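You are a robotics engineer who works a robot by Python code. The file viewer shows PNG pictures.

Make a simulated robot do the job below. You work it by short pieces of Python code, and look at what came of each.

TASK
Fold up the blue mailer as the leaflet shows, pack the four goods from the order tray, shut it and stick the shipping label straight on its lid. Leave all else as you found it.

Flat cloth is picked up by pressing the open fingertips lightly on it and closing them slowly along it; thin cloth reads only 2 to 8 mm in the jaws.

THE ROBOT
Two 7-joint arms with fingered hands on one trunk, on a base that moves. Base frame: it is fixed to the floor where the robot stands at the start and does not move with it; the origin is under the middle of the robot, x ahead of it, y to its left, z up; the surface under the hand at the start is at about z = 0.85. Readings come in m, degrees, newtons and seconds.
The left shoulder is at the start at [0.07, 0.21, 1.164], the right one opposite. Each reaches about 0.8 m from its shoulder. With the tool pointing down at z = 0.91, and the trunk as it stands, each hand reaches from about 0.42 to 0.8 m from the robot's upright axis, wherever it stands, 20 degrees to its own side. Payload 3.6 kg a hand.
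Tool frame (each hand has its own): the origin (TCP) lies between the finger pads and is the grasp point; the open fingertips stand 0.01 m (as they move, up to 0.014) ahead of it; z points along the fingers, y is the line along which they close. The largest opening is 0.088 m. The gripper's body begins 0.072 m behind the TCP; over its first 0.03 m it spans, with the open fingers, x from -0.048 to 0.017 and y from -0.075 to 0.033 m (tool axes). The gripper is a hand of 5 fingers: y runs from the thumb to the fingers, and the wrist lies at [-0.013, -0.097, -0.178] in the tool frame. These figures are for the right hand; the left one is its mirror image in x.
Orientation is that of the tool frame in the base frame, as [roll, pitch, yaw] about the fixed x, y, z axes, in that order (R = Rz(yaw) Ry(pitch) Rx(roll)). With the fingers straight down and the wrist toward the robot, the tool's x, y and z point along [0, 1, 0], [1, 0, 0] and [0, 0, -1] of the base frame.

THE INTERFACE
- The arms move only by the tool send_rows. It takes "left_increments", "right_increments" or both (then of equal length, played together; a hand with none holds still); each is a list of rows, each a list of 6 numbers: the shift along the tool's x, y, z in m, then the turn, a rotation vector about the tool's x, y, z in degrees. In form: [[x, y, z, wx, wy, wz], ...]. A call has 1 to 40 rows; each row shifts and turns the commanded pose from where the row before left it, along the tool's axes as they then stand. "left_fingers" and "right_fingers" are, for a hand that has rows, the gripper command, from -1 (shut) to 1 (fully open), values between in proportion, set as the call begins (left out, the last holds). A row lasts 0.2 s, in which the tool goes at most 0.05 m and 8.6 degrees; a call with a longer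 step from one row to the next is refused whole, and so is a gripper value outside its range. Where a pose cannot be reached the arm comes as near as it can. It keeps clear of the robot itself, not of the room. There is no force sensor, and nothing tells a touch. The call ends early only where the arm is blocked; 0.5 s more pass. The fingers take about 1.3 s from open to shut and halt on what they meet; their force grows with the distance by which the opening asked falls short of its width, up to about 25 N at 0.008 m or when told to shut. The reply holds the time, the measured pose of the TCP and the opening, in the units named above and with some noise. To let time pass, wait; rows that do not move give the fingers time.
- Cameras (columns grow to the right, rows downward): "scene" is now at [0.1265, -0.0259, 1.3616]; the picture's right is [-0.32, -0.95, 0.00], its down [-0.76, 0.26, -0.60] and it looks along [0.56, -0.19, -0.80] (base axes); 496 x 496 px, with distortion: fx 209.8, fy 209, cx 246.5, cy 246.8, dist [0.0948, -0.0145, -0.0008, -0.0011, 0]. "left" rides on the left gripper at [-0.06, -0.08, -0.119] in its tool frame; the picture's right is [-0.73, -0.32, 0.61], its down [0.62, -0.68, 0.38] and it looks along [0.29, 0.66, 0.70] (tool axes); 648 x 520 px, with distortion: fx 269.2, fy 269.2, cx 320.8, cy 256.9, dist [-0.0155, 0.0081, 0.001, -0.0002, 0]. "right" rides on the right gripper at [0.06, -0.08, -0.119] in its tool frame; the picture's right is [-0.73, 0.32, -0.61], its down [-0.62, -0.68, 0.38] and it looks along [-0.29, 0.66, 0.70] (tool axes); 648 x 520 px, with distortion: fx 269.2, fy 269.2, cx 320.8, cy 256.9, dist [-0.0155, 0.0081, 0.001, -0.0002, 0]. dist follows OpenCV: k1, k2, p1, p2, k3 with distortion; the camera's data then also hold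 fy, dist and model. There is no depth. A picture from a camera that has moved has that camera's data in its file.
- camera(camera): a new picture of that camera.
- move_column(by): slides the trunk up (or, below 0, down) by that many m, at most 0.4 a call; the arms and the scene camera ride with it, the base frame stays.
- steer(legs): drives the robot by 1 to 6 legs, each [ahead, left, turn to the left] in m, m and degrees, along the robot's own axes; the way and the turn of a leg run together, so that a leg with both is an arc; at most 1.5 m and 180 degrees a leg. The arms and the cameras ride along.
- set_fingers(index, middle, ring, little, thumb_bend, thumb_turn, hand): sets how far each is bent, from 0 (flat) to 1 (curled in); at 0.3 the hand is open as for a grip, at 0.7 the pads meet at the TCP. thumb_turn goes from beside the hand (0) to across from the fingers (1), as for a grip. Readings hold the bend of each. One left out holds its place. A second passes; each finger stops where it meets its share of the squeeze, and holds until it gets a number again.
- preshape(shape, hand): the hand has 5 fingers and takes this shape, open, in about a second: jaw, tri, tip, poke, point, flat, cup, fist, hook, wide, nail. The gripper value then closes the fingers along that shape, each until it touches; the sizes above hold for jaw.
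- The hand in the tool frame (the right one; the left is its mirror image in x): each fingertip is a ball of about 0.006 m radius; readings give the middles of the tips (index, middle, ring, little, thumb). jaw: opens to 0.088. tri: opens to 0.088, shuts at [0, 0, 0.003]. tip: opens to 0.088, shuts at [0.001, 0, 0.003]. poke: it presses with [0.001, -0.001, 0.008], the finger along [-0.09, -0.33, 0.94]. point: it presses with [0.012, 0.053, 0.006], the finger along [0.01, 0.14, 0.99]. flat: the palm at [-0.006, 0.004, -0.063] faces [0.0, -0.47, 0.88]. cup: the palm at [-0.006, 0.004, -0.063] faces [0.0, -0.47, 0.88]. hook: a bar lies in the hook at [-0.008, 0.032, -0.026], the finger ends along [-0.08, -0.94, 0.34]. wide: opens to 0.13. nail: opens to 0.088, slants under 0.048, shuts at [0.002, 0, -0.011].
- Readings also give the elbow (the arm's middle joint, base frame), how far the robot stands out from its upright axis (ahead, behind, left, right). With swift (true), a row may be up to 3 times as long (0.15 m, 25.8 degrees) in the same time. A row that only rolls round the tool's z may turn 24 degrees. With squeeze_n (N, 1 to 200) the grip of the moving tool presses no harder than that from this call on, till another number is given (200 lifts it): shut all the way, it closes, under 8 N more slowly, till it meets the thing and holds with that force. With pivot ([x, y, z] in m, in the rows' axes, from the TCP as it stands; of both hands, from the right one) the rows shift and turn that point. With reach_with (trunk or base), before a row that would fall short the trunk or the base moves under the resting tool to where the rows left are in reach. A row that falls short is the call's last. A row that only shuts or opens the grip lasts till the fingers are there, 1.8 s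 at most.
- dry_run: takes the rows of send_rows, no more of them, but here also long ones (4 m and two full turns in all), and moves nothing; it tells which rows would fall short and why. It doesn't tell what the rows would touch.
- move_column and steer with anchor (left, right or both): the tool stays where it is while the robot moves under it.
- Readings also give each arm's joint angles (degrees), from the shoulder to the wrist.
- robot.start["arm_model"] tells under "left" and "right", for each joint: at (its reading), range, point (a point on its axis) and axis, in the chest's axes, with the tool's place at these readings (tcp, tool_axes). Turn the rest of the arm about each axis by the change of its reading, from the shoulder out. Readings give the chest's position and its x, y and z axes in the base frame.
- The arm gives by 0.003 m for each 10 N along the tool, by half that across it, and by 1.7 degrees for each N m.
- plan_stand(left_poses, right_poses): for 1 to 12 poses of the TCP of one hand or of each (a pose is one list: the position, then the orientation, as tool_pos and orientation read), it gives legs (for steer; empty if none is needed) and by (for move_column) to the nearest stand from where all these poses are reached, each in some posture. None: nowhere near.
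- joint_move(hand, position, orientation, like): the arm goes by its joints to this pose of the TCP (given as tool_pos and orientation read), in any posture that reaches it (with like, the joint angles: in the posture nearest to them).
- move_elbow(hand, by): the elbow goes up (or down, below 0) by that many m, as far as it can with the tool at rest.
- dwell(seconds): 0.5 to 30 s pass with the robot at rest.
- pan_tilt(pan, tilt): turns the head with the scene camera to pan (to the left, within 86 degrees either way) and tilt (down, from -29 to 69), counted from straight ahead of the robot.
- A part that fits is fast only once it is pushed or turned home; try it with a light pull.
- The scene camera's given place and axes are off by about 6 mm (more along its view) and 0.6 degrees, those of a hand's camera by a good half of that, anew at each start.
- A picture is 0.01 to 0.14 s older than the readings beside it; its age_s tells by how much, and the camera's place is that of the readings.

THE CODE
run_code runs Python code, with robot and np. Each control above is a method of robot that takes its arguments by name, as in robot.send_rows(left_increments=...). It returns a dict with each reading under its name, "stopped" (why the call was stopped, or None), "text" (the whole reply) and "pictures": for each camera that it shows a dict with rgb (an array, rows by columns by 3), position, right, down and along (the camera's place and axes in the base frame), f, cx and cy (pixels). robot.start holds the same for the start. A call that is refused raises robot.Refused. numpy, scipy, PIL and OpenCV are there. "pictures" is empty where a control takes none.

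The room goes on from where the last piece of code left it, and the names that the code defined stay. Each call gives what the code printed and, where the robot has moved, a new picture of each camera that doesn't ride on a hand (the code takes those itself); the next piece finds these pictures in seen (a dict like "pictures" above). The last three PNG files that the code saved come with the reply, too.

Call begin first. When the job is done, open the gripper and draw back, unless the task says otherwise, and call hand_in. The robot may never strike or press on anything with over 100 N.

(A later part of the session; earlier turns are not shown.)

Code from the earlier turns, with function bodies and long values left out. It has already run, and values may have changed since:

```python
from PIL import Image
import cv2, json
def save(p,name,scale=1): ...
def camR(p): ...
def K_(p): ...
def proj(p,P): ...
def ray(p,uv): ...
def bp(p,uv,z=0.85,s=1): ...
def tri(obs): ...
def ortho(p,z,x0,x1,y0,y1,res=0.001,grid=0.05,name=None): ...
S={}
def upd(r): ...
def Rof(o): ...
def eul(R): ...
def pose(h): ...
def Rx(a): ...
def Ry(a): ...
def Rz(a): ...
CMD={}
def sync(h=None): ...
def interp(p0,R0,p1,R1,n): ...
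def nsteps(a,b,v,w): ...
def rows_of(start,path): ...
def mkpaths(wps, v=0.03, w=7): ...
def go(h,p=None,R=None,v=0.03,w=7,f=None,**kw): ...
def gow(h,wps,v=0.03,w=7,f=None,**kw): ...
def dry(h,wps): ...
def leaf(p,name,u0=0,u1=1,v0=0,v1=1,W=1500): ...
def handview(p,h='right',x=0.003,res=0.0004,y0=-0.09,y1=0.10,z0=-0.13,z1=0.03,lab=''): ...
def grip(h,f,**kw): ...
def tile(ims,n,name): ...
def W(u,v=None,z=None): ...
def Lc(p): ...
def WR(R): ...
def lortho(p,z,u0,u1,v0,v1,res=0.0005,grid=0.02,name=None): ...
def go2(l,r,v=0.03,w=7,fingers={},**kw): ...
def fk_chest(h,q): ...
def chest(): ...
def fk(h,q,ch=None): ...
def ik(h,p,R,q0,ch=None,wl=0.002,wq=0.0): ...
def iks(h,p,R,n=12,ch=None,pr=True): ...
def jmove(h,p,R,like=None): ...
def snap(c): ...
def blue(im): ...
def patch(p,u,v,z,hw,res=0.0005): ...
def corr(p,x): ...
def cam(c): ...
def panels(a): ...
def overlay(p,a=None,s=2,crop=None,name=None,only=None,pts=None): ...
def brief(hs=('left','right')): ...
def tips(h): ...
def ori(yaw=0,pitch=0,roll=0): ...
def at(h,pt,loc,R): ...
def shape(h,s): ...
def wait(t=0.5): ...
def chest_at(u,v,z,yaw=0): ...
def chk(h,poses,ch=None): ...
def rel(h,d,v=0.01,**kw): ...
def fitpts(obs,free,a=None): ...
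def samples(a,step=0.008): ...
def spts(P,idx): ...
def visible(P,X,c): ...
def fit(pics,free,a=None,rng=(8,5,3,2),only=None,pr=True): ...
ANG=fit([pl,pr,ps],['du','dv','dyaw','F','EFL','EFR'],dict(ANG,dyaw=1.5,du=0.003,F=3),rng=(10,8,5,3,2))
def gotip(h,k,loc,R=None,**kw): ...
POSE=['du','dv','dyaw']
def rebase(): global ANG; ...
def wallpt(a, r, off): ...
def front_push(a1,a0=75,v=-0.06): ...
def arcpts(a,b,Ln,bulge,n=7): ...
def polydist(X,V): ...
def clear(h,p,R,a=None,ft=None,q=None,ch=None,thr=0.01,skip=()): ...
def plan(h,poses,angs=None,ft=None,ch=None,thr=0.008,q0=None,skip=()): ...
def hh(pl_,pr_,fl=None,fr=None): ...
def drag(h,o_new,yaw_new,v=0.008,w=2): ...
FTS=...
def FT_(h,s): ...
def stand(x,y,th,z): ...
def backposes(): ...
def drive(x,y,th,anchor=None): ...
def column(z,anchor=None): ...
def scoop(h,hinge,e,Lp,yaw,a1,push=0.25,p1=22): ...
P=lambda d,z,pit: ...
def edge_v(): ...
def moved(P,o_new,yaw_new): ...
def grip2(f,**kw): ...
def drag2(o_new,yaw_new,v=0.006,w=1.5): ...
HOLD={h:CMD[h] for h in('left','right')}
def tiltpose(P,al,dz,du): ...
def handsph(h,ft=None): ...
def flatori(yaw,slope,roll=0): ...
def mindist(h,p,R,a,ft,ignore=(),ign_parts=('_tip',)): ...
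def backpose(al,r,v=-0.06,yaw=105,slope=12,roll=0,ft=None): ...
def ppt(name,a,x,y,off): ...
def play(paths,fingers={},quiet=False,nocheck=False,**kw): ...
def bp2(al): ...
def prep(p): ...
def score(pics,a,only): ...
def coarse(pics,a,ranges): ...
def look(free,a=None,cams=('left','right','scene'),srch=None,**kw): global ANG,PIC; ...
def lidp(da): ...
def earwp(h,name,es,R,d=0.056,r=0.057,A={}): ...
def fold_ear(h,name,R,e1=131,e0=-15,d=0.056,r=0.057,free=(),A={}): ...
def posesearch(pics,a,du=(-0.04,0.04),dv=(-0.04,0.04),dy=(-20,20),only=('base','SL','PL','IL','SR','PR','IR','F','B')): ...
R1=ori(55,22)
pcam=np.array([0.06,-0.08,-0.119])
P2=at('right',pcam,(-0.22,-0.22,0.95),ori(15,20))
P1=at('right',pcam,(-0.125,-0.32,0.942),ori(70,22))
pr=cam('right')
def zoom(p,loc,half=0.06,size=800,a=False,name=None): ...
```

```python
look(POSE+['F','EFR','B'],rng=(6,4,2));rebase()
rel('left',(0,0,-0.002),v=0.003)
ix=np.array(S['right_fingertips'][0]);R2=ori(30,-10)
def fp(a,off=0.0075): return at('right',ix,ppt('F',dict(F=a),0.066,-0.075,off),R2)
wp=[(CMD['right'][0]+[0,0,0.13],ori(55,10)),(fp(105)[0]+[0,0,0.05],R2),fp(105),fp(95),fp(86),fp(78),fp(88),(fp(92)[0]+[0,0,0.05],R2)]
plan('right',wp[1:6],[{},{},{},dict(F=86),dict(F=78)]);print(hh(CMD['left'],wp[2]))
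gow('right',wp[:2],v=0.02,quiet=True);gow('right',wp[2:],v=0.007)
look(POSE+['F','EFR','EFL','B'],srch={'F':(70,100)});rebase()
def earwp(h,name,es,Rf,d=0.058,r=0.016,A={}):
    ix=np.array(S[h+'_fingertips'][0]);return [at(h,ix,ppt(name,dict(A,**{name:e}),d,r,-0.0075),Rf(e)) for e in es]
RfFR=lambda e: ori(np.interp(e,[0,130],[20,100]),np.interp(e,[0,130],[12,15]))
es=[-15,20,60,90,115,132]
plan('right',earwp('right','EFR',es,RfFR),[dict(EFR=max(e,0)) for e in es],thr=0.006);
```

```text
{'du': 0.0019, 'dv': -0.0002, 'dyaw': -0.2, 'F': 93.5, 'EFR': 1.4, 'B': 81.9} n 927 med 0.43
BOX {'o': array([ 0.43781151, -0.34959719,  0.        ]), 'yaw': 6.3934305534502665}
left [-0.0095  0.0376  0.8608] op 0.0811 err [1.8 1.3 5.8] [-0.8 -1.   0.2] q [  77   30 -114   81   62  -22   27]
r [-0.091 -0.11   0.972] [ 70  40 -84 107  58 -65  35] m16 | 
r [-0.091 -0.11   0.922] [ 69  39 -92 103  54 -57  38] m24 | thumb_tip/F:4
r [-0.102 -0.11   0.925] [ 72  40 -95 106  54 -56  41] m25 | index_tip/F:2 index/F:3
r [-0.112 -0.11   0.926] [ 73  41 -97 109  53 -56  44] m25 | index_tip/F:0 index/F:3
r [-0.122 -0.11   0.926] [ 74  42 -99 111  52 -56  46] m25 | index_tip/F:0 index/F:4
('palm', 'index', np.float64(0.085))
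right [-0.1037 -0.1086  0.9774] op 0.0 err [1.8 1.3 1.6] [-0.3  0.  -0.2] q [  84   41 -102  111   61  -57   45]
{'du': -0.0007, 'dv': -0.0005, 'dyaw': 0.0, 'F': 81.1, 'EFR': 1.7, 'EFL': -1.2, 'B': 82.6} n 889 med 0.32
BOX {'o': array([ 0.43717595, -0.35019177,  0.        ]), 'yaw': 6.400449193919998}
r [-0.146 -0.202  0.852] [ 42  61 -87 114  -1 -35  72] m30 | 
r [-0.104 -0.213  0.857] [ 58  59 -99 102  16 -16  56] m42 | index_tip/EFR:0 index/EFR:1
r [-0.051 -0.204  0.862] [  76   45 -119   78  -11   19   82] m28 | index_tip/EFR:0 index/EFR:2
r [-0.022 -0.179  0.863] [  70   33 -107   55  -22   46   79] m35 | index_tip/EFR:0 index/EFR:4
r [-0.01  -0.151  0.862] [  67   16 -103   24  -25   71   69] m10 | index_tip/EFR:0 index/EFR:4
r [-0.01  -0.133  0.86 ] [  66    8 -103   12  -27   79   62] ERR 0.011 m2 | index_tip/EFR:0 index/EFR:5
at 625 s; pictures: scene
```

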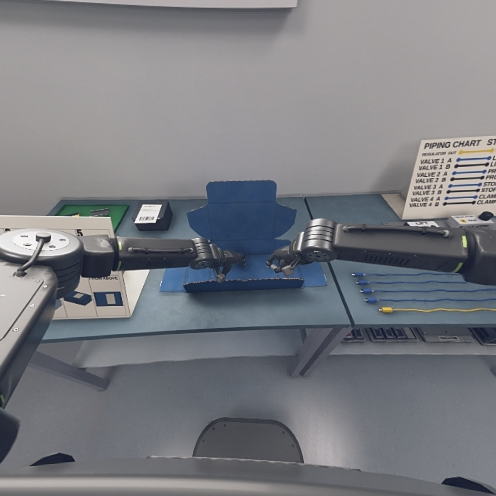

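```python
RfFR=lambda e: ori(np.interp(e,[0,130],[20,82]),np.interp(e,[0,130],[12,14]))
plan('right',earwp('right','EFR',[60,90,115,132],RfFR),[dict(EFR=e) for e in [60,90,115,132]],thr=0.008)
wp=earwp('right','EFR',np.arange(-18,51,6),RfFR)
gow('right',[(wp[0][0]+[0,0,0.11],wp[0][1])],v=0.02,quiet=True);gow('right',wp[:1],v=0.012,quiet=True);gow('right',wp[1:],v=0.006)
look(POSE+['F','EFR'],srch={'EFR':(0,70)});overlay(PIC['right'],s=1.4,name='a.png');
```

```text
r [-0.058 -0.201  0.862] [ 47  50 -75  86  96 -24 -41] m57 | index_tip/EFR:0 index/EFR:2
r [-0.034 -0.177  0.863] [ 46  39 -64  71 107 -43 -66] m38 | index_tip/EFR:0 index/EFR:3
r [-0.025 -0.153  0.863] [ 49  31 -63  59 111 -55 -80] m26 | index_tip/EFR:0 index/EFR:4
r [-0.026 -0.138  0.861] [ 52  27 -65  52 114 -60 -87] m21 | index_tip/EFR:0 index/EFR:4
right [-0.0695 -0.2062  0.8621] op 0.0 err [1.2 0.7 1.1] [-0.2 -0.1 -0.3] q [  76   51 -120   92   14   -2   64]
{'du': -0.0004, 'dv': 0.0, 'dyaw': 0.1, 'F': 85.1, 'EFR': 34.0} n 711 med 0.33
at 637 s; pictures: scene, a.png
```

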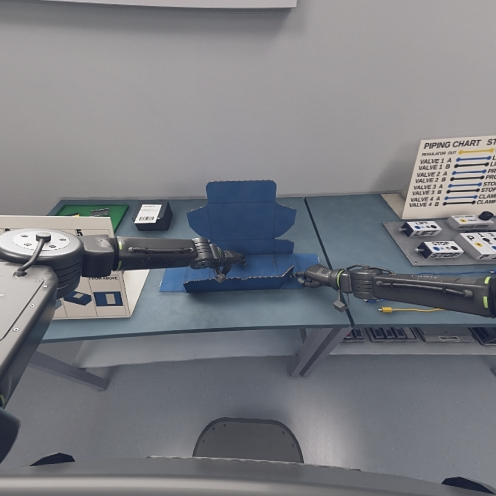

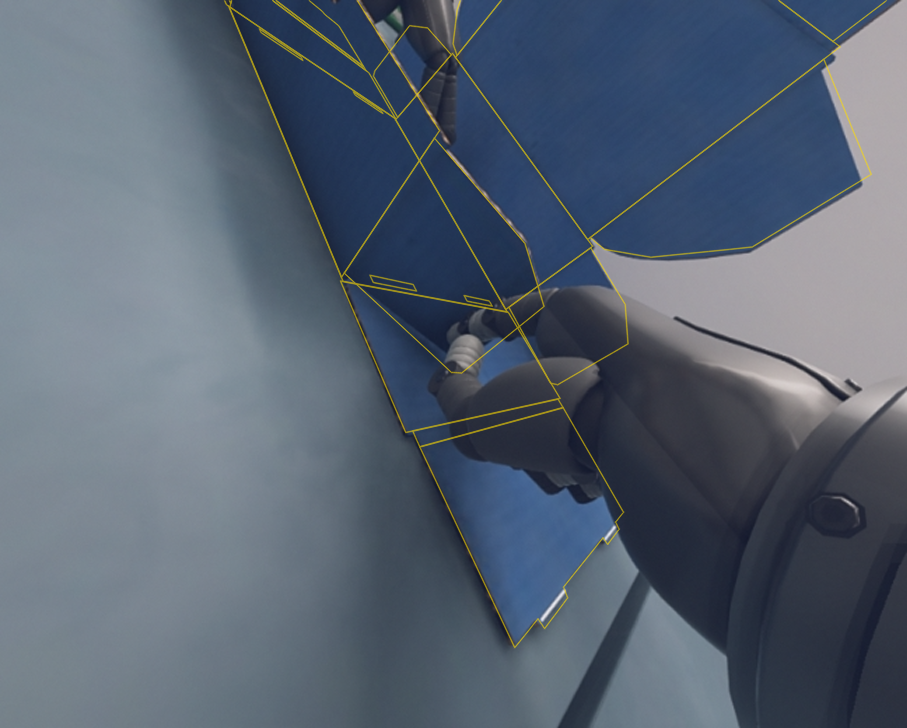

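```python
print(S['right_fingertips'][0],ix,np.round(tips('right')[0],4),np.round(ppt('EFR',dict(EFR=48),0.058,0.016,-0.0075),4))
ANG['F']=84
def earwp(h,name,es,Rf,d=0.058,r=0.016,A={},ix=None):
    ix=np.array(S[h+'_fingertips'][0] if ix is None else ix);return [at(h,ix,ppt(name,dict(A,**{name:e}),d,r,-0.0075),Rf(e)) for e in es]
ix=np.array(S['right_fingertips'][0])
gow('right',earwp('right','EFR',np.arange(50,101,5),RfFR,ix=ix),v=0.006)
look(POSE+['F','EFR'],srch={'EFR':(60,110)});a=overlay(PIC['right'],s=1.2);print(S['right_fingertips'][0])
gow('right',earwp('right','EFR',np.arange(105,131,5),RfFR,ix=ix),v=0.006)
look(POSE+['F','EFR'],srch={'EFR':(90,140)});b=overlay(PIC['right'],s=1.2);print(S['right_fingertips'][0]);tile([a,b],2,'a.png')
```

```text
[0.0114, 0.0543, -0.0001] [0.0109 0.0518 0.0001] [-0.0383 -0.162   0.8741] [-0.04   -0.162   0.8702]
right [-0.0286 -0.1667  0.8611] op 0.0 err [1.1 1.3 0.9] [ 0.1 -0.1 -0.3] q [  82   33 -132   67   10   30   66]
{'du': 0.0015, 'dv': -0.0006, 'dyaw': -0.0, 'F': 86.8, 'EFR': 67.7} n 763 med 0.35
[0.0119, 0.053, 0.0004]
right [-0.0214 -0.1391  0.8565] op 0.0 err [1.4 1.2 0. ] [-0.1  0.  -0.2] q [  77   24 -128   51    0   47   67]
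{'du': 0.0009, 'dv': -0.0004, 'dyaw': 0.1, 'F': 87.2, 'EFR': 126.6} n 794 med 0.31
[0.0122, 0.0534, 0.0]
at 646 s; pictures: scene, a.png
```

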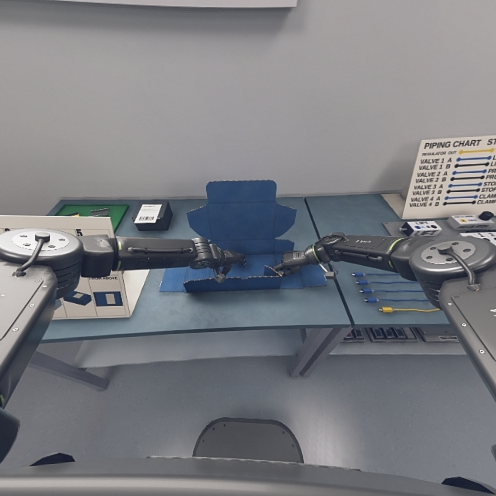

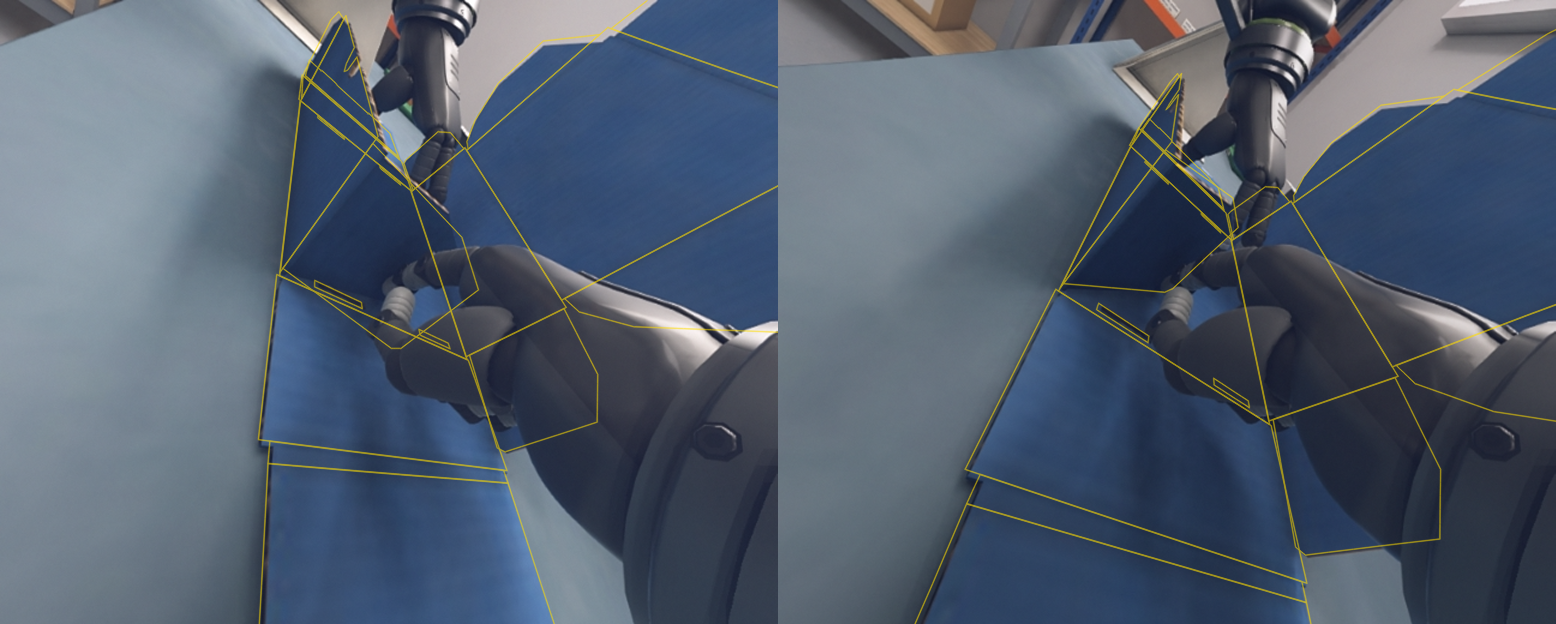

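```python
gow('right',earwp('right','EFR',np.arange(133,66,-7),RfFR,ix=ix),v=0.008,quiet=True)
go('right',*at('right',ix,(-0.01,-0.19,0.96),ori(50,0)),v=0.015,quiet=True)
look(POSE+['F','EFR','B','EBR','L'],srch={'EFR':(66,110)});overlay(PIC['right'],s=1.4,name='a.png');rebase()
RfBR=lambda e: ori(np.interp(e,[0,60,130],[88,75,60]),np.interp(e,[0,130],[18,14]))
es=[-15,10,35,60,90,115,132]
plan('right',earwp('right','EBR',es,RfBR,d=0.06,r=0.018),[dict(EBR=max(e,4)) for e in es],thr=0.008);
```

```text
{'du': -0.0004, 'dv': -0.0006, 'dyaw': 0.4, 'F': 88.3, 'EFR': 93.0, 'B': 82.5, 'EBR': 5.3, 'L': 1.5} n 942 med 0.42
BOX {'o': array([ 0.43680126, -0.35082347,  0.        ]), 'yaw': 6.814955035350404}
r [ 0.112 -0.224  0.848] [  67   14 -101   11  -22   63   63] ERR 0.090 m9 | 
r [ 0.085 -0.229  0.852] [  67   15 -101   11  -21   66   64] ERR 0.068 m9 | index/EBR:-1 index_tip/EBR:0
r [ 0.055 -0.222  0.856] [ 66  16 -99  11 -22  68  67] ERR 0.038 m9 | index_tip/EBR:0 index/EBR:0
r [ 0.03  -0.206  0.859] [ 64  15 -96  11 -24  68  71] ERR 0.010 m9 | index_tip/EBR:0 index/EBR:2
r [ 0.012 -0.177  0.862] [ 65  28 -95  44 -31  47  85] m34 | index_tip/EBR:0 index/EBR:3
r [ 0.01  -0.15   0.862] [ 65  31 -95  55 -37  36  96] m45 | index_tip/EBR:0 index/EBR:3
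r [ 0.015 -0.133  0.861] [ 64  30 -95  57 -42  31 103] m50 | index_tip/EBR:0 thumb/EFR:2 index/EBR:3
at 653 s; pictures: scene, a.png
```

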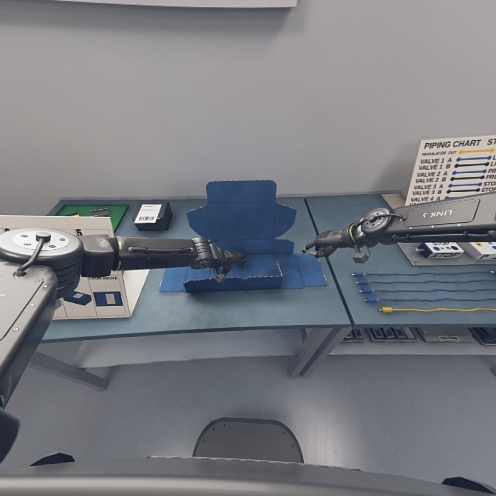

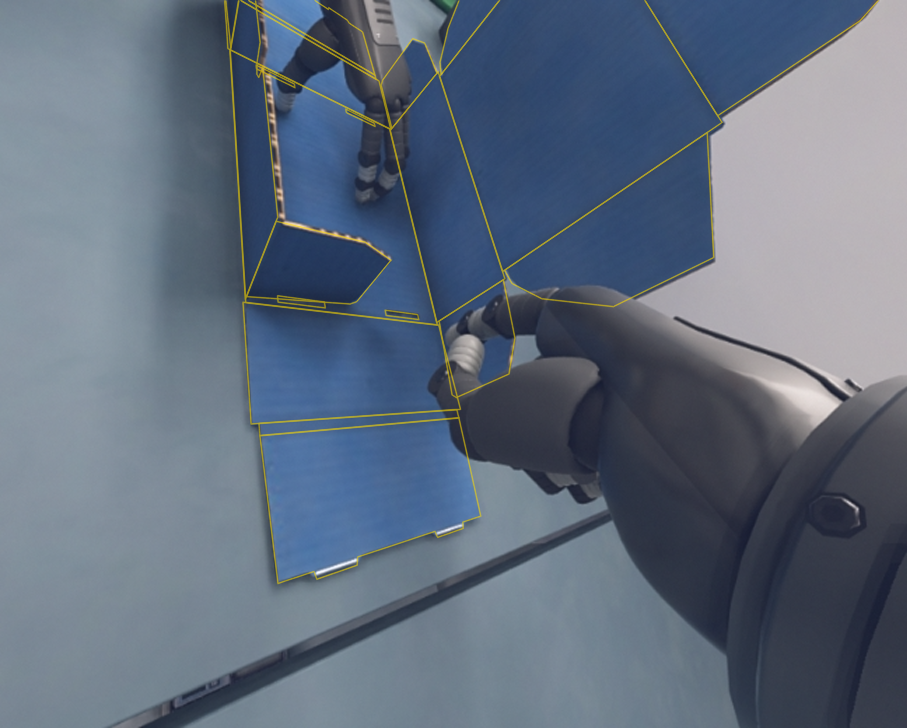

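```python
for st in [(-0.02,-0.46,12,1.22)]:
    plan('right',earwp('right','EBR',es,RfBR,d=0.06,r=0.014),[dict(EBR=max(e,4)) for e in es],thr=0.008,ch=stand(*st))
    plan('left',[CMD['left']],ch=stand(*st),thr=-1)
go('right',*at('right',ix,(0.03,-0.23,0.96),ori(65,5)),v=0.015,quiet=True)
column(1.22,'both');drive(-0.02,-0.46,12,'both');upd(robot.pan_tilt(pan=0,tilt=52))
rel('left',(0,0,-0.005),v=0.003)
look(POSE+['F','EFR','B','EBR','L'],rng=(6,4,2));rebase()
```

```text
r [ 0.112 -0.224  0.844] [  73   41 -111   54  -14   57   70] m24 | 
r [ 0.084 -0.229  0.848] [  70   50 -103   67  -24   50   76] m31 | index/EBR:-1 index_tip/EBR:0 index_tip/SR:6
r [ 0.054 -0.222  0.852] [ 67  58 -99  83 -32  39  86] m42 | index_tip/EBR:0 index/EBR:0
r [ 0.029 -0.206  0.855] [ 65  62 -99  95 -41  28  97] m48 | index_tip/EBR:0 index/EBR:2
r [ 0.012 -0.177  0.858] [  73   61 -109  104  -54   13  118] m38 | index_tip/EBR:0 index/EBR:3
r [ 0.009 -0.15   0.858] [  89   53 -131  108  -34   -3  110] m16 | index_tip/EBR:0 index/EBR:3
r [ 0.014 -0.133  0.857] [  89   50 -131  109  -15   -8   94] m16 | index_tip/EBR:0 thumb/EFR:2 index/EBR:3
l [-0.01   0.038  0.855] [  72   40 -103  108   51  -37   28] m36 | 
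None [-0.1359, -0.401, 1.2185] []
None [-0.021, -0.4592, 12.0] []
left [-0.0082  0.0395  0.8599] op 0.0805 err [-1.2  2.7  3. ] [ 0.  -0.1  0.3] q [  79   40 -112  108   48  -31   35]
{'du': 0.0007, 'dv': 0.0002, 'dyaw': -0.1, 'F': 88.5, 'EFR': 90.1, 'B': 83.1, 'EBR': 6.8, 'L': 0.1} n 965 med 0.44
BOX {'o': array([ 0.43745446, -0.35050606,  0.        ]), 'yaw': 6.681069802665582}
at 665 s; pictures: scene
```

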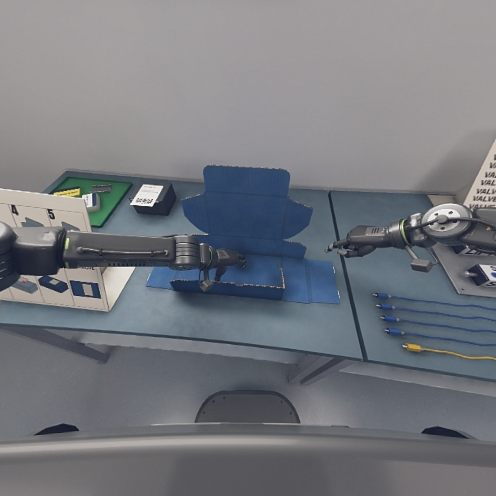

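```python
rel('left',(0,0,-0.003),v=0.003)
RfBR=lambda e: ori(np.interp(e,[0,60,130],[90,80,68]),np.interp(e,[0,130],[18,12]))
ix=np.array(S['right_fingertips'][0]);A={'B':85}
plan('right',earwp('right','EBR',[-12,60,115,132],RfBR,d=0.06,r=0.014,A=A),[dict(EBR=max(e,4),B=85) for e in [-12,60,115,132]],thr=0.008)
wp=earwp('right','EBR',np.arange(-12,55,6),RfBR,d=0.06,r=0.014,ix=ix,A=A)
side=(wp[0][0]+WR(np.eye(3))@[0,-0.04,0.01],wp[0][1])
gow('right',[(side[0]+[0,0,0.05],side[1]),side],v=0.015,quiet=True);gow('right',wp[:1],v=0.008,quiet=True);gow('right',wp[1:],v=0.006)
look(POSE+['B','EBR','L'],srch={'EBR':(20,70)});overlay(PIC['right'],s=1.4,name='a.png');overlay(PIC['scene'],s=3,crop=(120,420,130,330),name='b.png');
```

```text
left [-0.008   0.0399  0.8611] op 0.0786 err [-0.2  3.3  7.2] [ 0.  -0.3  0.3] q [  79   40 -112  108   48  -30   35]
r [ 0.11  -0.224  0.846] [  70   40 -105   50  -20   61   71] m20 | 
r [ 0.033 -0.206  0.854] [  70   58 -104   89  -35   33   91] m43 | index_tip/EBR:0 index/EBR:2
r [ 0.015 -0.151  0.857] [  84   52 -123  102  -45    9  115] m24 | index_tip/EBR:0 index/EBR:2
r [ 0.021 -0.135  0.857] [  89   47 -130  102  -40    3  117] m17 | index_tip/EBR:0 index/EBR:2 thumb/EFR:5
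right [ 0.0359 -0.2113  0.8556] op 0.0 err [-2.2 -0.7  2.1] [-0.1  0.  -0.1] q [  78   57 -114   88  -24   32   83]
{'du': -0.0012, 'dv': -0.0001, 'dyaw': -0.0, 'B': 85.6, 'EBR': 54.3, 'L': -0.2} n 797 med 0.36
at 678 s; pictures: scene, a.png, b.png
```

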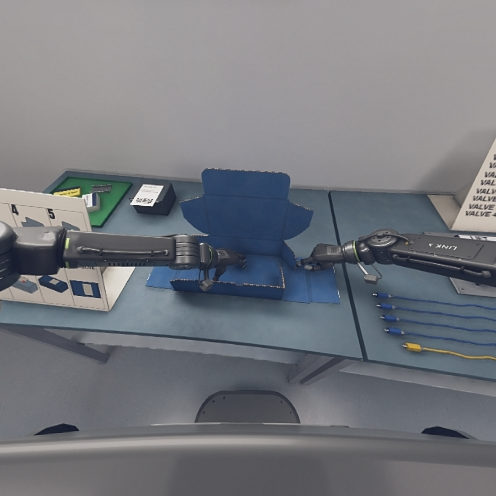

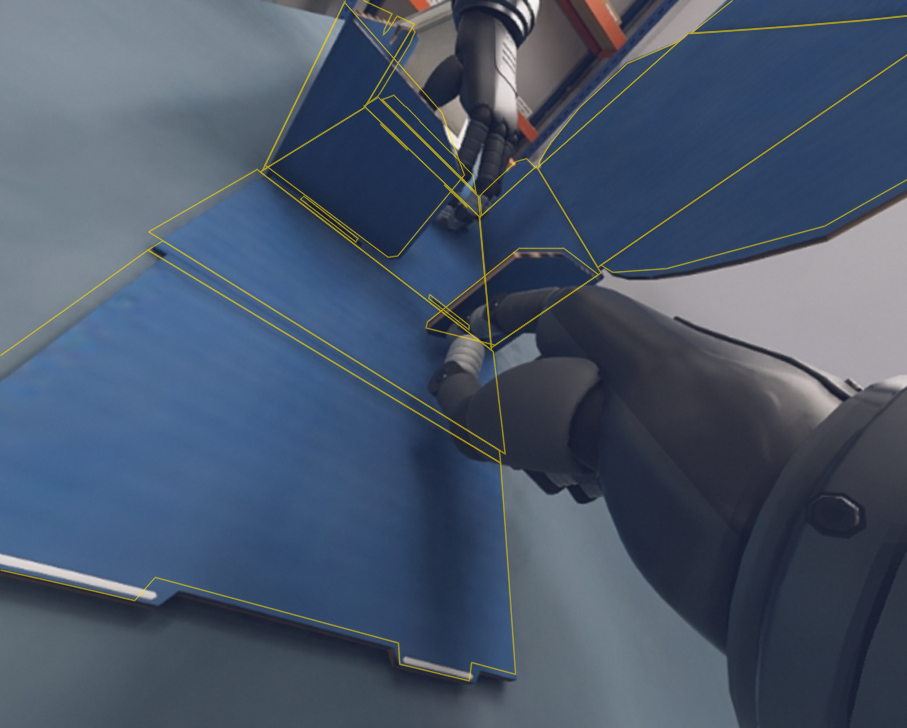

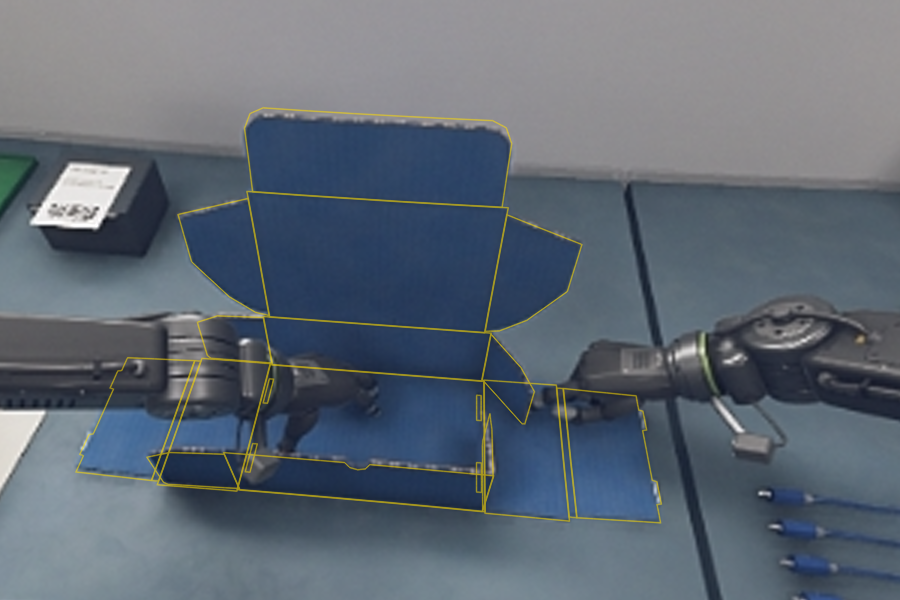

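```python
A={'B':86.5}
gow('right',earwp('right','EBR',list(np.arange(60,131,5))+[131],RfBR,d=0.06,r=0.014,ix=ix,A=A),v=0.006)
look(POSE+['B','EBR','L'],srch={'EBR':(100,140)});a=overlay(PIC['right'],s=1.2)
gow('right',earwp('right','EBR',np.arange(124,66,-7),RfBR,d=0.06,r=0.014,ix=ix,A=A),v=0.008,quiet=True)
go('right',*at('right',ix,(0.01,-0.20,0.96),ori(60,0)),v=0.012,quiet=True)
look(POSE+['F','EFR','B','EBR','L'],srch={'EBR':(66,110)});b=overlay(PIC['right'],s=1.2);tile([a,b],2,'a.png');rebase()
```

```text
right [ 0.0167 -0.1362  0.8565] op 0.0805 err [-1.5 -0.   0.6] [-0.1  0.   0.3] q [  91   47 -133  104  -25    1  102]
{'du': -0.0021, 'dv': -0.0002, 'dyaw': 0.0, 'B': 84.5, 'EBR': 129.3, 'L': 2.5} n 729 med 0.40
{'du': 0.001, 'dv': -0.0015, 'dyaw': -0.3, 'F': 85.8, 'EFR': 88.0, 'B': 86.1, 'EBR': 87.1, 'L': 3.4} n 899 med 0.40
BOX {'o': array([ 0.43863168, -0.35183786,  0.        ]), 'yaw': 6.378658732245944}
at 690 s; pictures: scene, a.png
```

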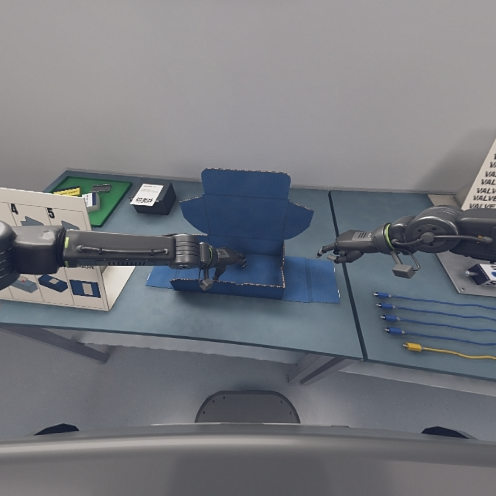

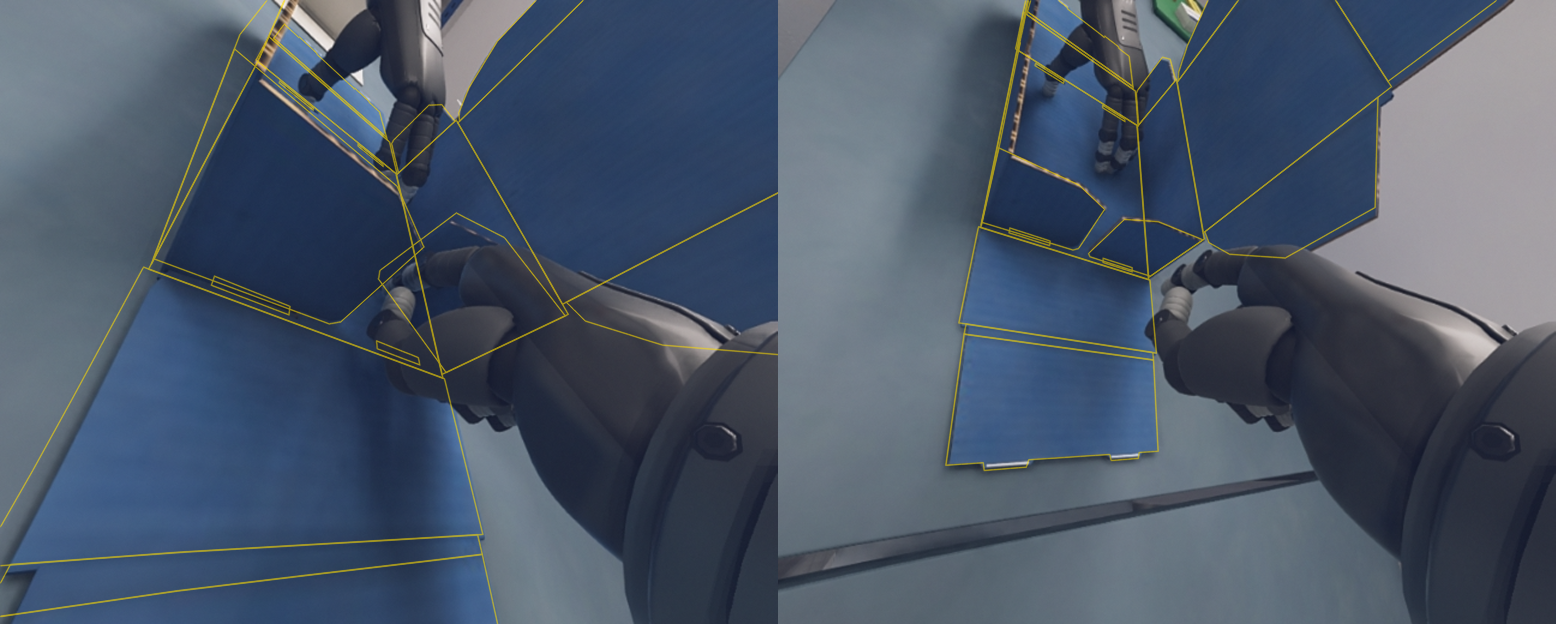

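```python
shape('right','nail');grip('right',0.1);wait(1);th=np.array(S['right_fingertips'][4]);print(S['right_fingertips'])
h='right';hinge=np.array([-0.003,-0.2015,0]);e=np.array([0,-1.,0]);Lp=0.0785;yaw=87
P=lambda d,z,pit: at(h,th,hinge+e*d+[0,0,z],ori(yaw,pit))
wp=[P(Lp+0.014,0.8562,5),P(Lp-0.002,0.8562,5)]
for dz in np.arange(0.002,0.0201,0.002):
    d=np.sqrt(Lp**2-dz**2)-0.002-0.5*dz;wp.append(P(d,0.8562+dz,5+dz/0.02*17))
r0=np.hypot(d,0.025);a0=np.degrees(np.arctan2(0.025,d))
for a in np.arange(a0+3,52,3):
    r=r0-0.00015*(a-a0);wp.append(P(r*np.cos(np.radians(a)),0.851+r*np.sin(np.radians(a)),22))
plan(h,[P(Lp+0.014,0.90,5),wp[0],wp[11],wp[-1]],thr=0.004,skip=('IR','PR'))
gow(h,[P(Lp+0.014,0.93,5),P(Lp+0.014,0.866,5)],v=0.015,quiet=True)
gow(h,wp[:1],v=0.004,quiet=True);print(np.round(tips(h)[4],4))
gow(h,wp[1:],v=0.004);print(np.round(tips(h)[4],4))
PIC={c:cam(c) for c in('right','scene')};overlay(PIC['right'],s=1.4,name='a.png');overlay(PIC['scene'],s=3,crop=(120,420,130,330),name='b.png');
```

```text
[[0.0, 0.03, -0.0111], [-0.0072, -0.003, -0.0388], [-0.021, -0.0063, -0.0466], [-0.0311, -0.0071, -0.0526], [0.0002, -0.0313, -0.0109]]
r [-0.001 -0.262  0.892] [  84   67 -112   99  -51   42  103] m35 | 
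r [-0.001 -0.262  0.848] [  71   65 -103   94  -53   41  100] m40 | thumb_tip/table:0
r [-0.001 -0.232  0.878] [ 59  66 -89  92 -33  45  82] m36 | 
r [-0.001 -0.208  0.903] [ 61  66 -87  97 -38  43  90] m38 | 
[-0.0046 -0.2955  0.8572]
right [-0.0026 -0.2091  0.9025] op 0.0483 err [-1.5 -0.6 -0.2] [-0.2 -0.2  0.2] q [  77   66 -108   99  -27   39   82]
[-0.0041 -0.241   0.9019]
at 704 s; pictures: scene, a.png, b.png
```

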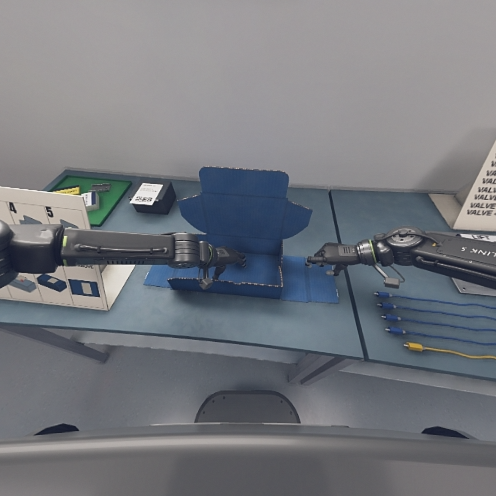

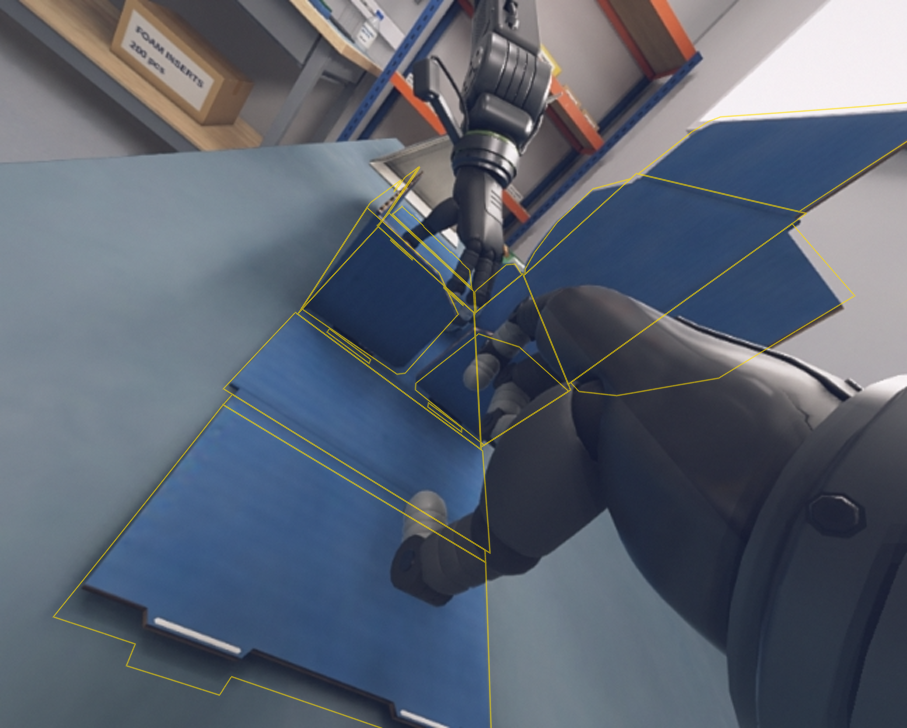

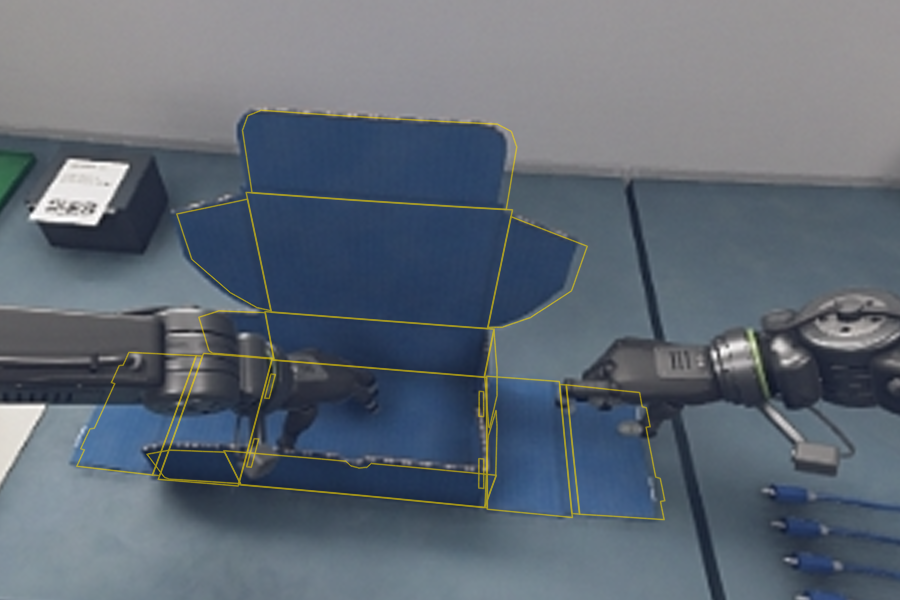

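```python
rel('right',(0,-0.05,0),v=0.02,quiet=True)
look(POSE+['F','B','L','SR','IR'],dict(dv=0.007,F=90,SR=0.5,IR=1),rng=(10,6,4,2));rebase();print(panels(ANG)['IR'][1][[5,6]])
gow(h,[P(Lp+0.016,0.866,8)],v=0.015,quiet=True)
gow(h,[P(Lp+0.016,0.8562,8)],v=0.004,quiet=True);print(np.round(tips(h)[4],4))
gow(h,[P(Lp-0.001,0.8562,8)],v=0.003,quiet=True);print(np.round(tips(h)[4],4))
wp=[]
for dz in np.arange(0.002,0.0241,0.002):
    d=np.sqrt(Lp**2-dz**2)-0.001-0.25*dz;wp.append(P(d,0.8562+dz,8+min(1,dz/0.018)*14))
gow(h,wp,v=0.004);print(np.round(tips(h)[4],4))
overlay(cam('right'),s=1.4,name='a.png');
```

```text
{'du': -0.0023, 'dv': 0.0064, 'dyaw': 0.1, 'F': 90.5, 'B': 83.0, 'L': 5.8, 'SR': 1.7, 'IR': -0.4} n 895 med 0.47
BOX {'o': array([ 0.4356035 , -0.34570829,  0.        ]), 'yaw': 6.489110130044773}
[[-0.028      -0.27994063  0.85531974]
 [ 0.028      -0.27994063  0.85531974]]
[-0.0051 -0.2948  0.8575]
[-0.0038 -0.2819  0.8574]
right [-0.0018 -0.2381  0.8825] op 0.0479 err [-0.8 -1.9  0.7] [ 0.  -0.1  0. ] q [  72   67 -105   95  -25   42   77]
[-0.0046 -0.2706  0.8811]
at 717 s; pictures: scene, a.png
```

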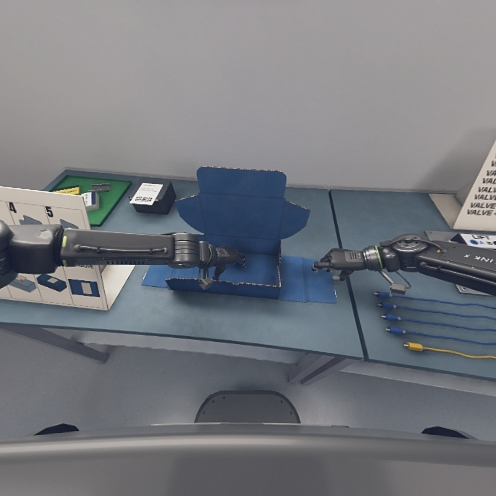

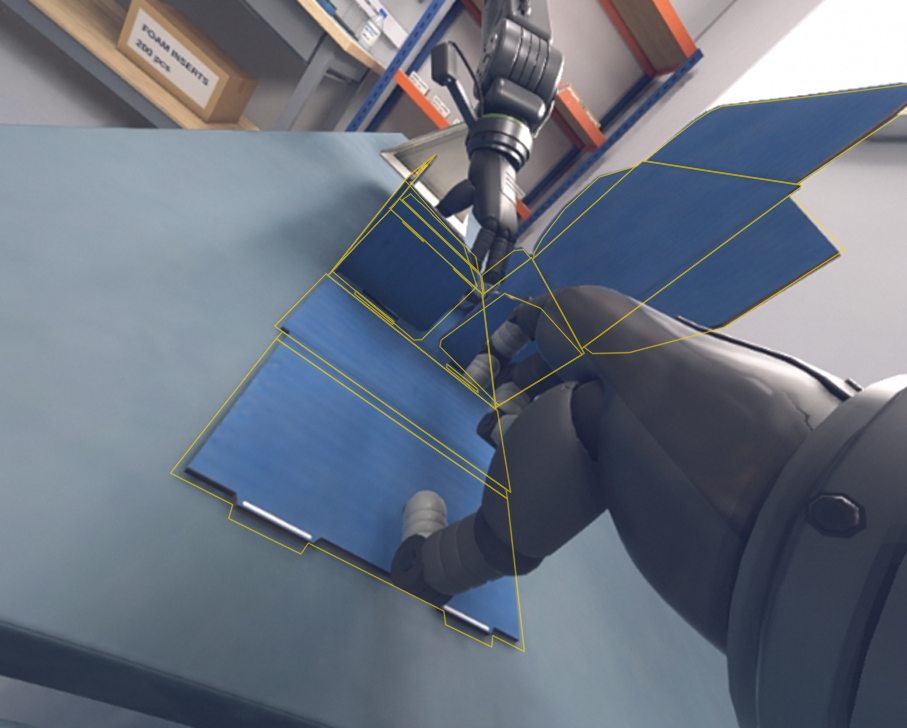

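```python
go('right',W(-0.02,-0.30,0.93),ori(87,10),v=0.015,quiet=True)
shape('right','flat');wait(1);shape('right','flat');print(S['right_fingertips']);FTS['flat']=S['right_fingertips'];mid=FTS['flat'][1]
rel('left',(0,0,0.13),v=0.015,quiet=True)
shape('left','tri');grip('left',-0.2);wait()
look(POSE+['F','B','L','SR','EFR','EBR'],dict(dv=0.004),rng=(8,4,2));rebase()
RF=flatori(86,10,0)
wr=[at('right',mid,(-0.03,-0.305,0.92),RF),at('right',mid,(-0.03,-0.30,0.864),RF)]
wl=[(W(-0.0745,-0.035,0.97),ori(-8,-6)),(W(-0.0745,-0.035,0.912),ori(-8,-6))]
plan('right',wr);plan('left',wl+[tiltpose(wl[1],16,0.042,0.006)],thr=-1)
```

```text
[[0.0098, 0.0813, -0.0213], [-0.0088, 0.0886, -0.0164], [-0.0272, 0.081, -0.0203], [-0.0453, 0.0632, -0.0299], [0.0345, 0.0482, -0.0403]]
{'du': 0.0005, 'dv': 0.0064, 'dyaw': 0.1, 'F': 90.7, 'B': 86.0, 'L': 1.5, 'SR': 0.1, 'EFR': 94.3, 'EBR': 92.1} n 1173 med 0.52
BOX {'o': array([ 0.43533627, -0.33926126,  0.        ]), 'yaw': 6.621699650424937}
r [-0.044 -0.383  0.877] [  66   81 -102   88  -26   57   68] m24 | 
r [-0.044 -0.378  0.821] [ 55  74 -96  81 -23  55  60] m26 | 
l [-0.075 -0.035  0.97 ] [ 107   19 -119  128   55  -67  107] m14 | 
l [-0.075 -0.035  0.912] [ 100   16 -125  124   45  -66  111] m15 | 
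l [-0.052 -0.035  0.951] [ 102   19 -116  112   77  -60   84] m21 |
at 730 s; pictures: scene
```

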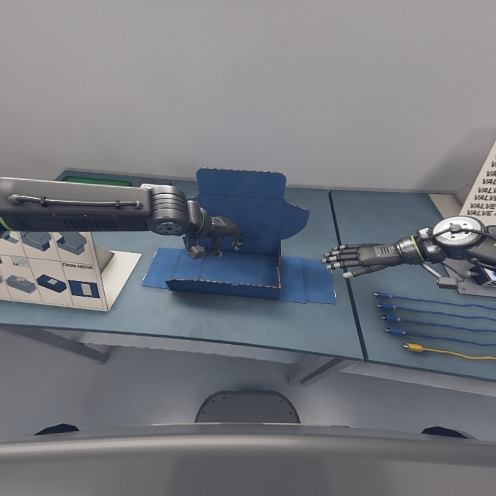

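```python
gow('right',wr,v=0.012);gow('left',wl,v=0.012);grip('left',-1,squeeze_n=15);wait()
HOLD['left']=CMD['left']
go('left',*tiltpose(HOLD['left'],15,0.042,0.006),v=0.005,w=2)
look(POSE+['pitch','roll','dz','F','B'],dict(pitch=15.5,dz=0.021,du=0.003),rng=(12,8,4,2));print(np.round(panels(ANG)['IR'][1][[1,5,6,10]],3))
overlay(PIC['right'],s=1.4,name='a.png');overlay(PIC['scene'],s=3,crop=(120,420,130,330),name='b.png');
```

```text
right [-0.0437 -0.3782  0.8214] op 0.0806 err [0.6 0.2 0.4] [-0.3  0.2  0.2] q [  65   74 -110   82  -18   54   58]
left [-0.0746 -0.0347  0.9111] op 0.0349 err [-0.1  0.3 -0.9] [0.2 0.5 0.3] q [  96   19 -120  125   45  -70  108]
left [-0.0533 -0.0337  0.9502] op 0.0 err [-0.5  1.3 -1.2] [0.5 0.3 0.4] q [ 102   20 -114  114   75  -63   85]
{'du': -0.0003, 'dv': -0.0034, 'dyaw': -3.4, 'pitch': 16.5, 'roll': -0.2, 'dz': 0.0218, 'F': 92.0, 'B': 86.4} n 1046 med 0.50
[[-0.084 -0.279  0.894]
 [-0.043 -0.281  0.881]
 [ 0.01  -0.284  0.866]
 [ 0.051 -0.287  0.853]]
at 743 s; pictures: scene, a.png, b.png
```

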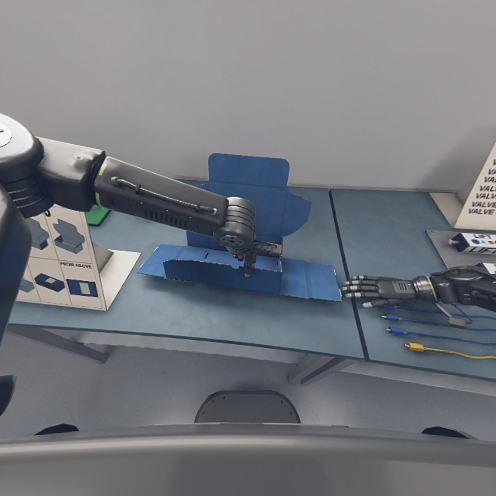

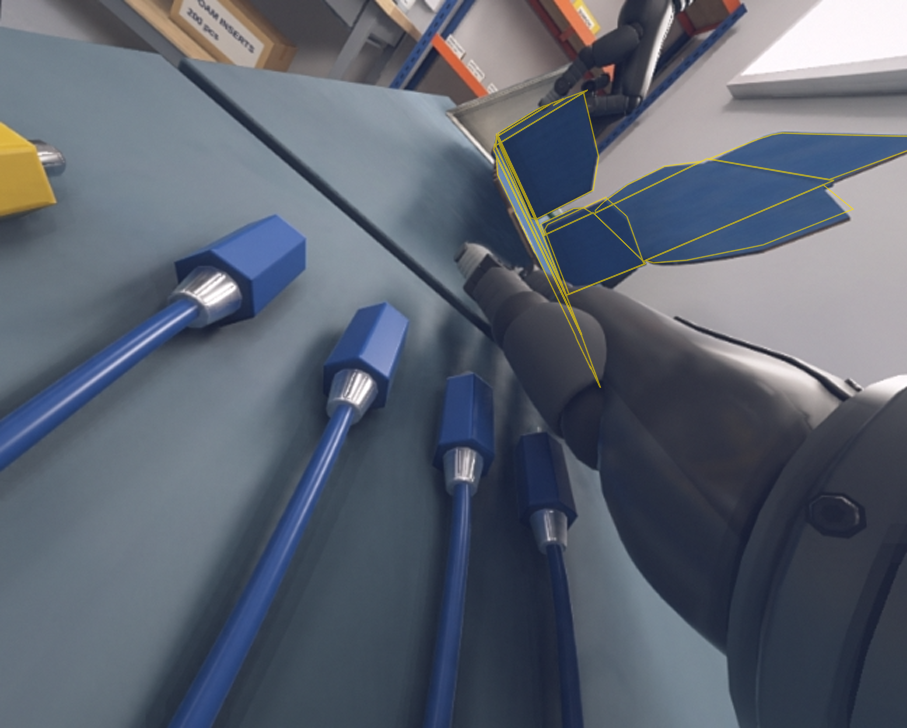

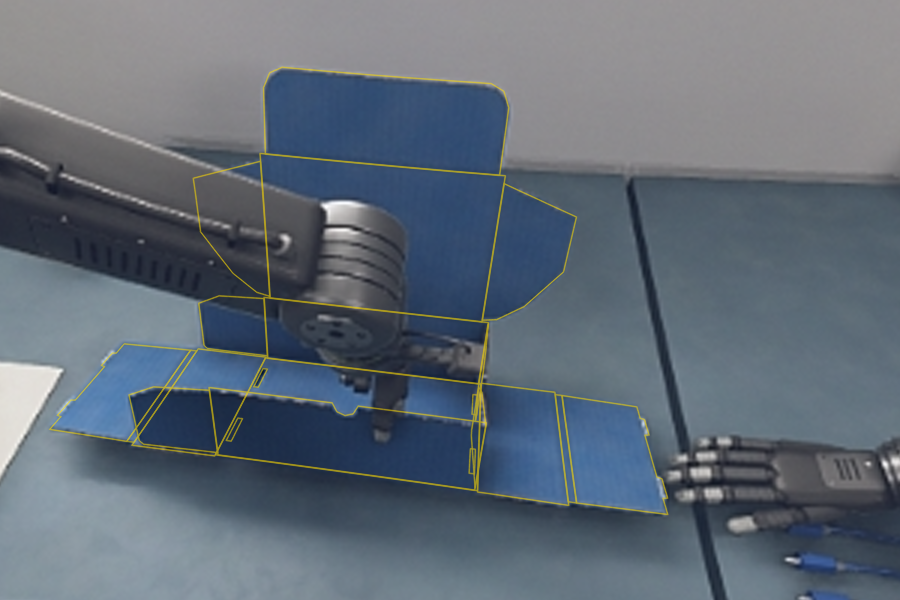

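```python
wr=[at('right',mid,(-0.056,-0.30,0.8605),RF),at('right',mid,(-0.056,-0.247,0.8605),RF)]
plan('right',wr,thr=0.005);gow('right',wr,v=0.006)
go('left',*tiltpose(HOLD['left'],2,0.007,0.001),v=0.005,w=2)
grip('left',-0.2);wait();rel('left',(0,0,0.07),v=0.012,quiet=True)
shape('left','jaw');grip('left',1,squeeze_n=200)
look(POSE+['pitch','roll','dz','SR','SL'],dict(pitch=2,roll=-2,dz=0.008,SR=2,SL=2),rng=(12,8,4,2))
rebase()
gow('left',[(W(0.0,0.045,1.0),ori(-35,0)),(W(0.0,0.045,0.88),ori(-35,0))],v=0.015,quiet=True);go('left',W(0.0,0.045,0.855),ori(-35,0),v=0.005)
look(POSE+['SR','PR','IR','F','B','L'],dict(pitch=0,roll=0,dz=0,SR=5,PR=2,IR=2,SL=0),rng=(12,8,4,2))
overlay(PIC['right'],s=1.4,name='a.png');overlay(PIC['scene'],s=3,crop=(120,420,130,330),name='b.png');
```

```text
r [-0.07  -0.378  0.818] [  58   78 -103   87  -21   52   58] m29 | 
r [-0.07  -0.325  0.818] [ 54  76 -96  95 -27  44  65] m37 | ring/IR:-6 little/IR:-3 middle/IR:-2 little_tip/IR:2 index/IR:3
right [-0.0707 -0.3265  0.8192] op 0.0806 err [-0.4 -1.1  1.7] [-0.3  0.2  0.3] q [  68   75 -114   95  -20   42   60]
left [-0.0711 -0.0342  0.9183] op 0.0 err [ 0.3  0.8 -0.6] [0.5 0.7 0.5] q [  97   19 -120  123   49  -68  106]
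{'du': -0.0019, 'dv': -0.0088, 'dyaw': -4.2, 'pitch': 0.3, 'roll': -1.6, 'dz': 0.0022, 'SR': 8.9, 'SL': 2.6} n 1013 med 0.36
BOX {'o': array([ 0.43441791, -0.34820146,  0.        ]), 'yaw': 2.4586739204171444}
left [-1.000e-04  4.600e-02  8.605e-01] op 0.0823 err [-0.1  1.   5.5] [ 0.  -0.5  0.2] q [  86   37 -122  109   36  -33   60]
{'du': -0.002, 'dv': 0.0012, 'dyaw': 0.1, 'SR': 11.3, 'PR': -35.0, 'IR': 42.3, 'F': 92.3, 'B': 83.4, 'L': 4.6} n 838 med 0.42
at 758 s; pictures: scene, a.png, b.png
```

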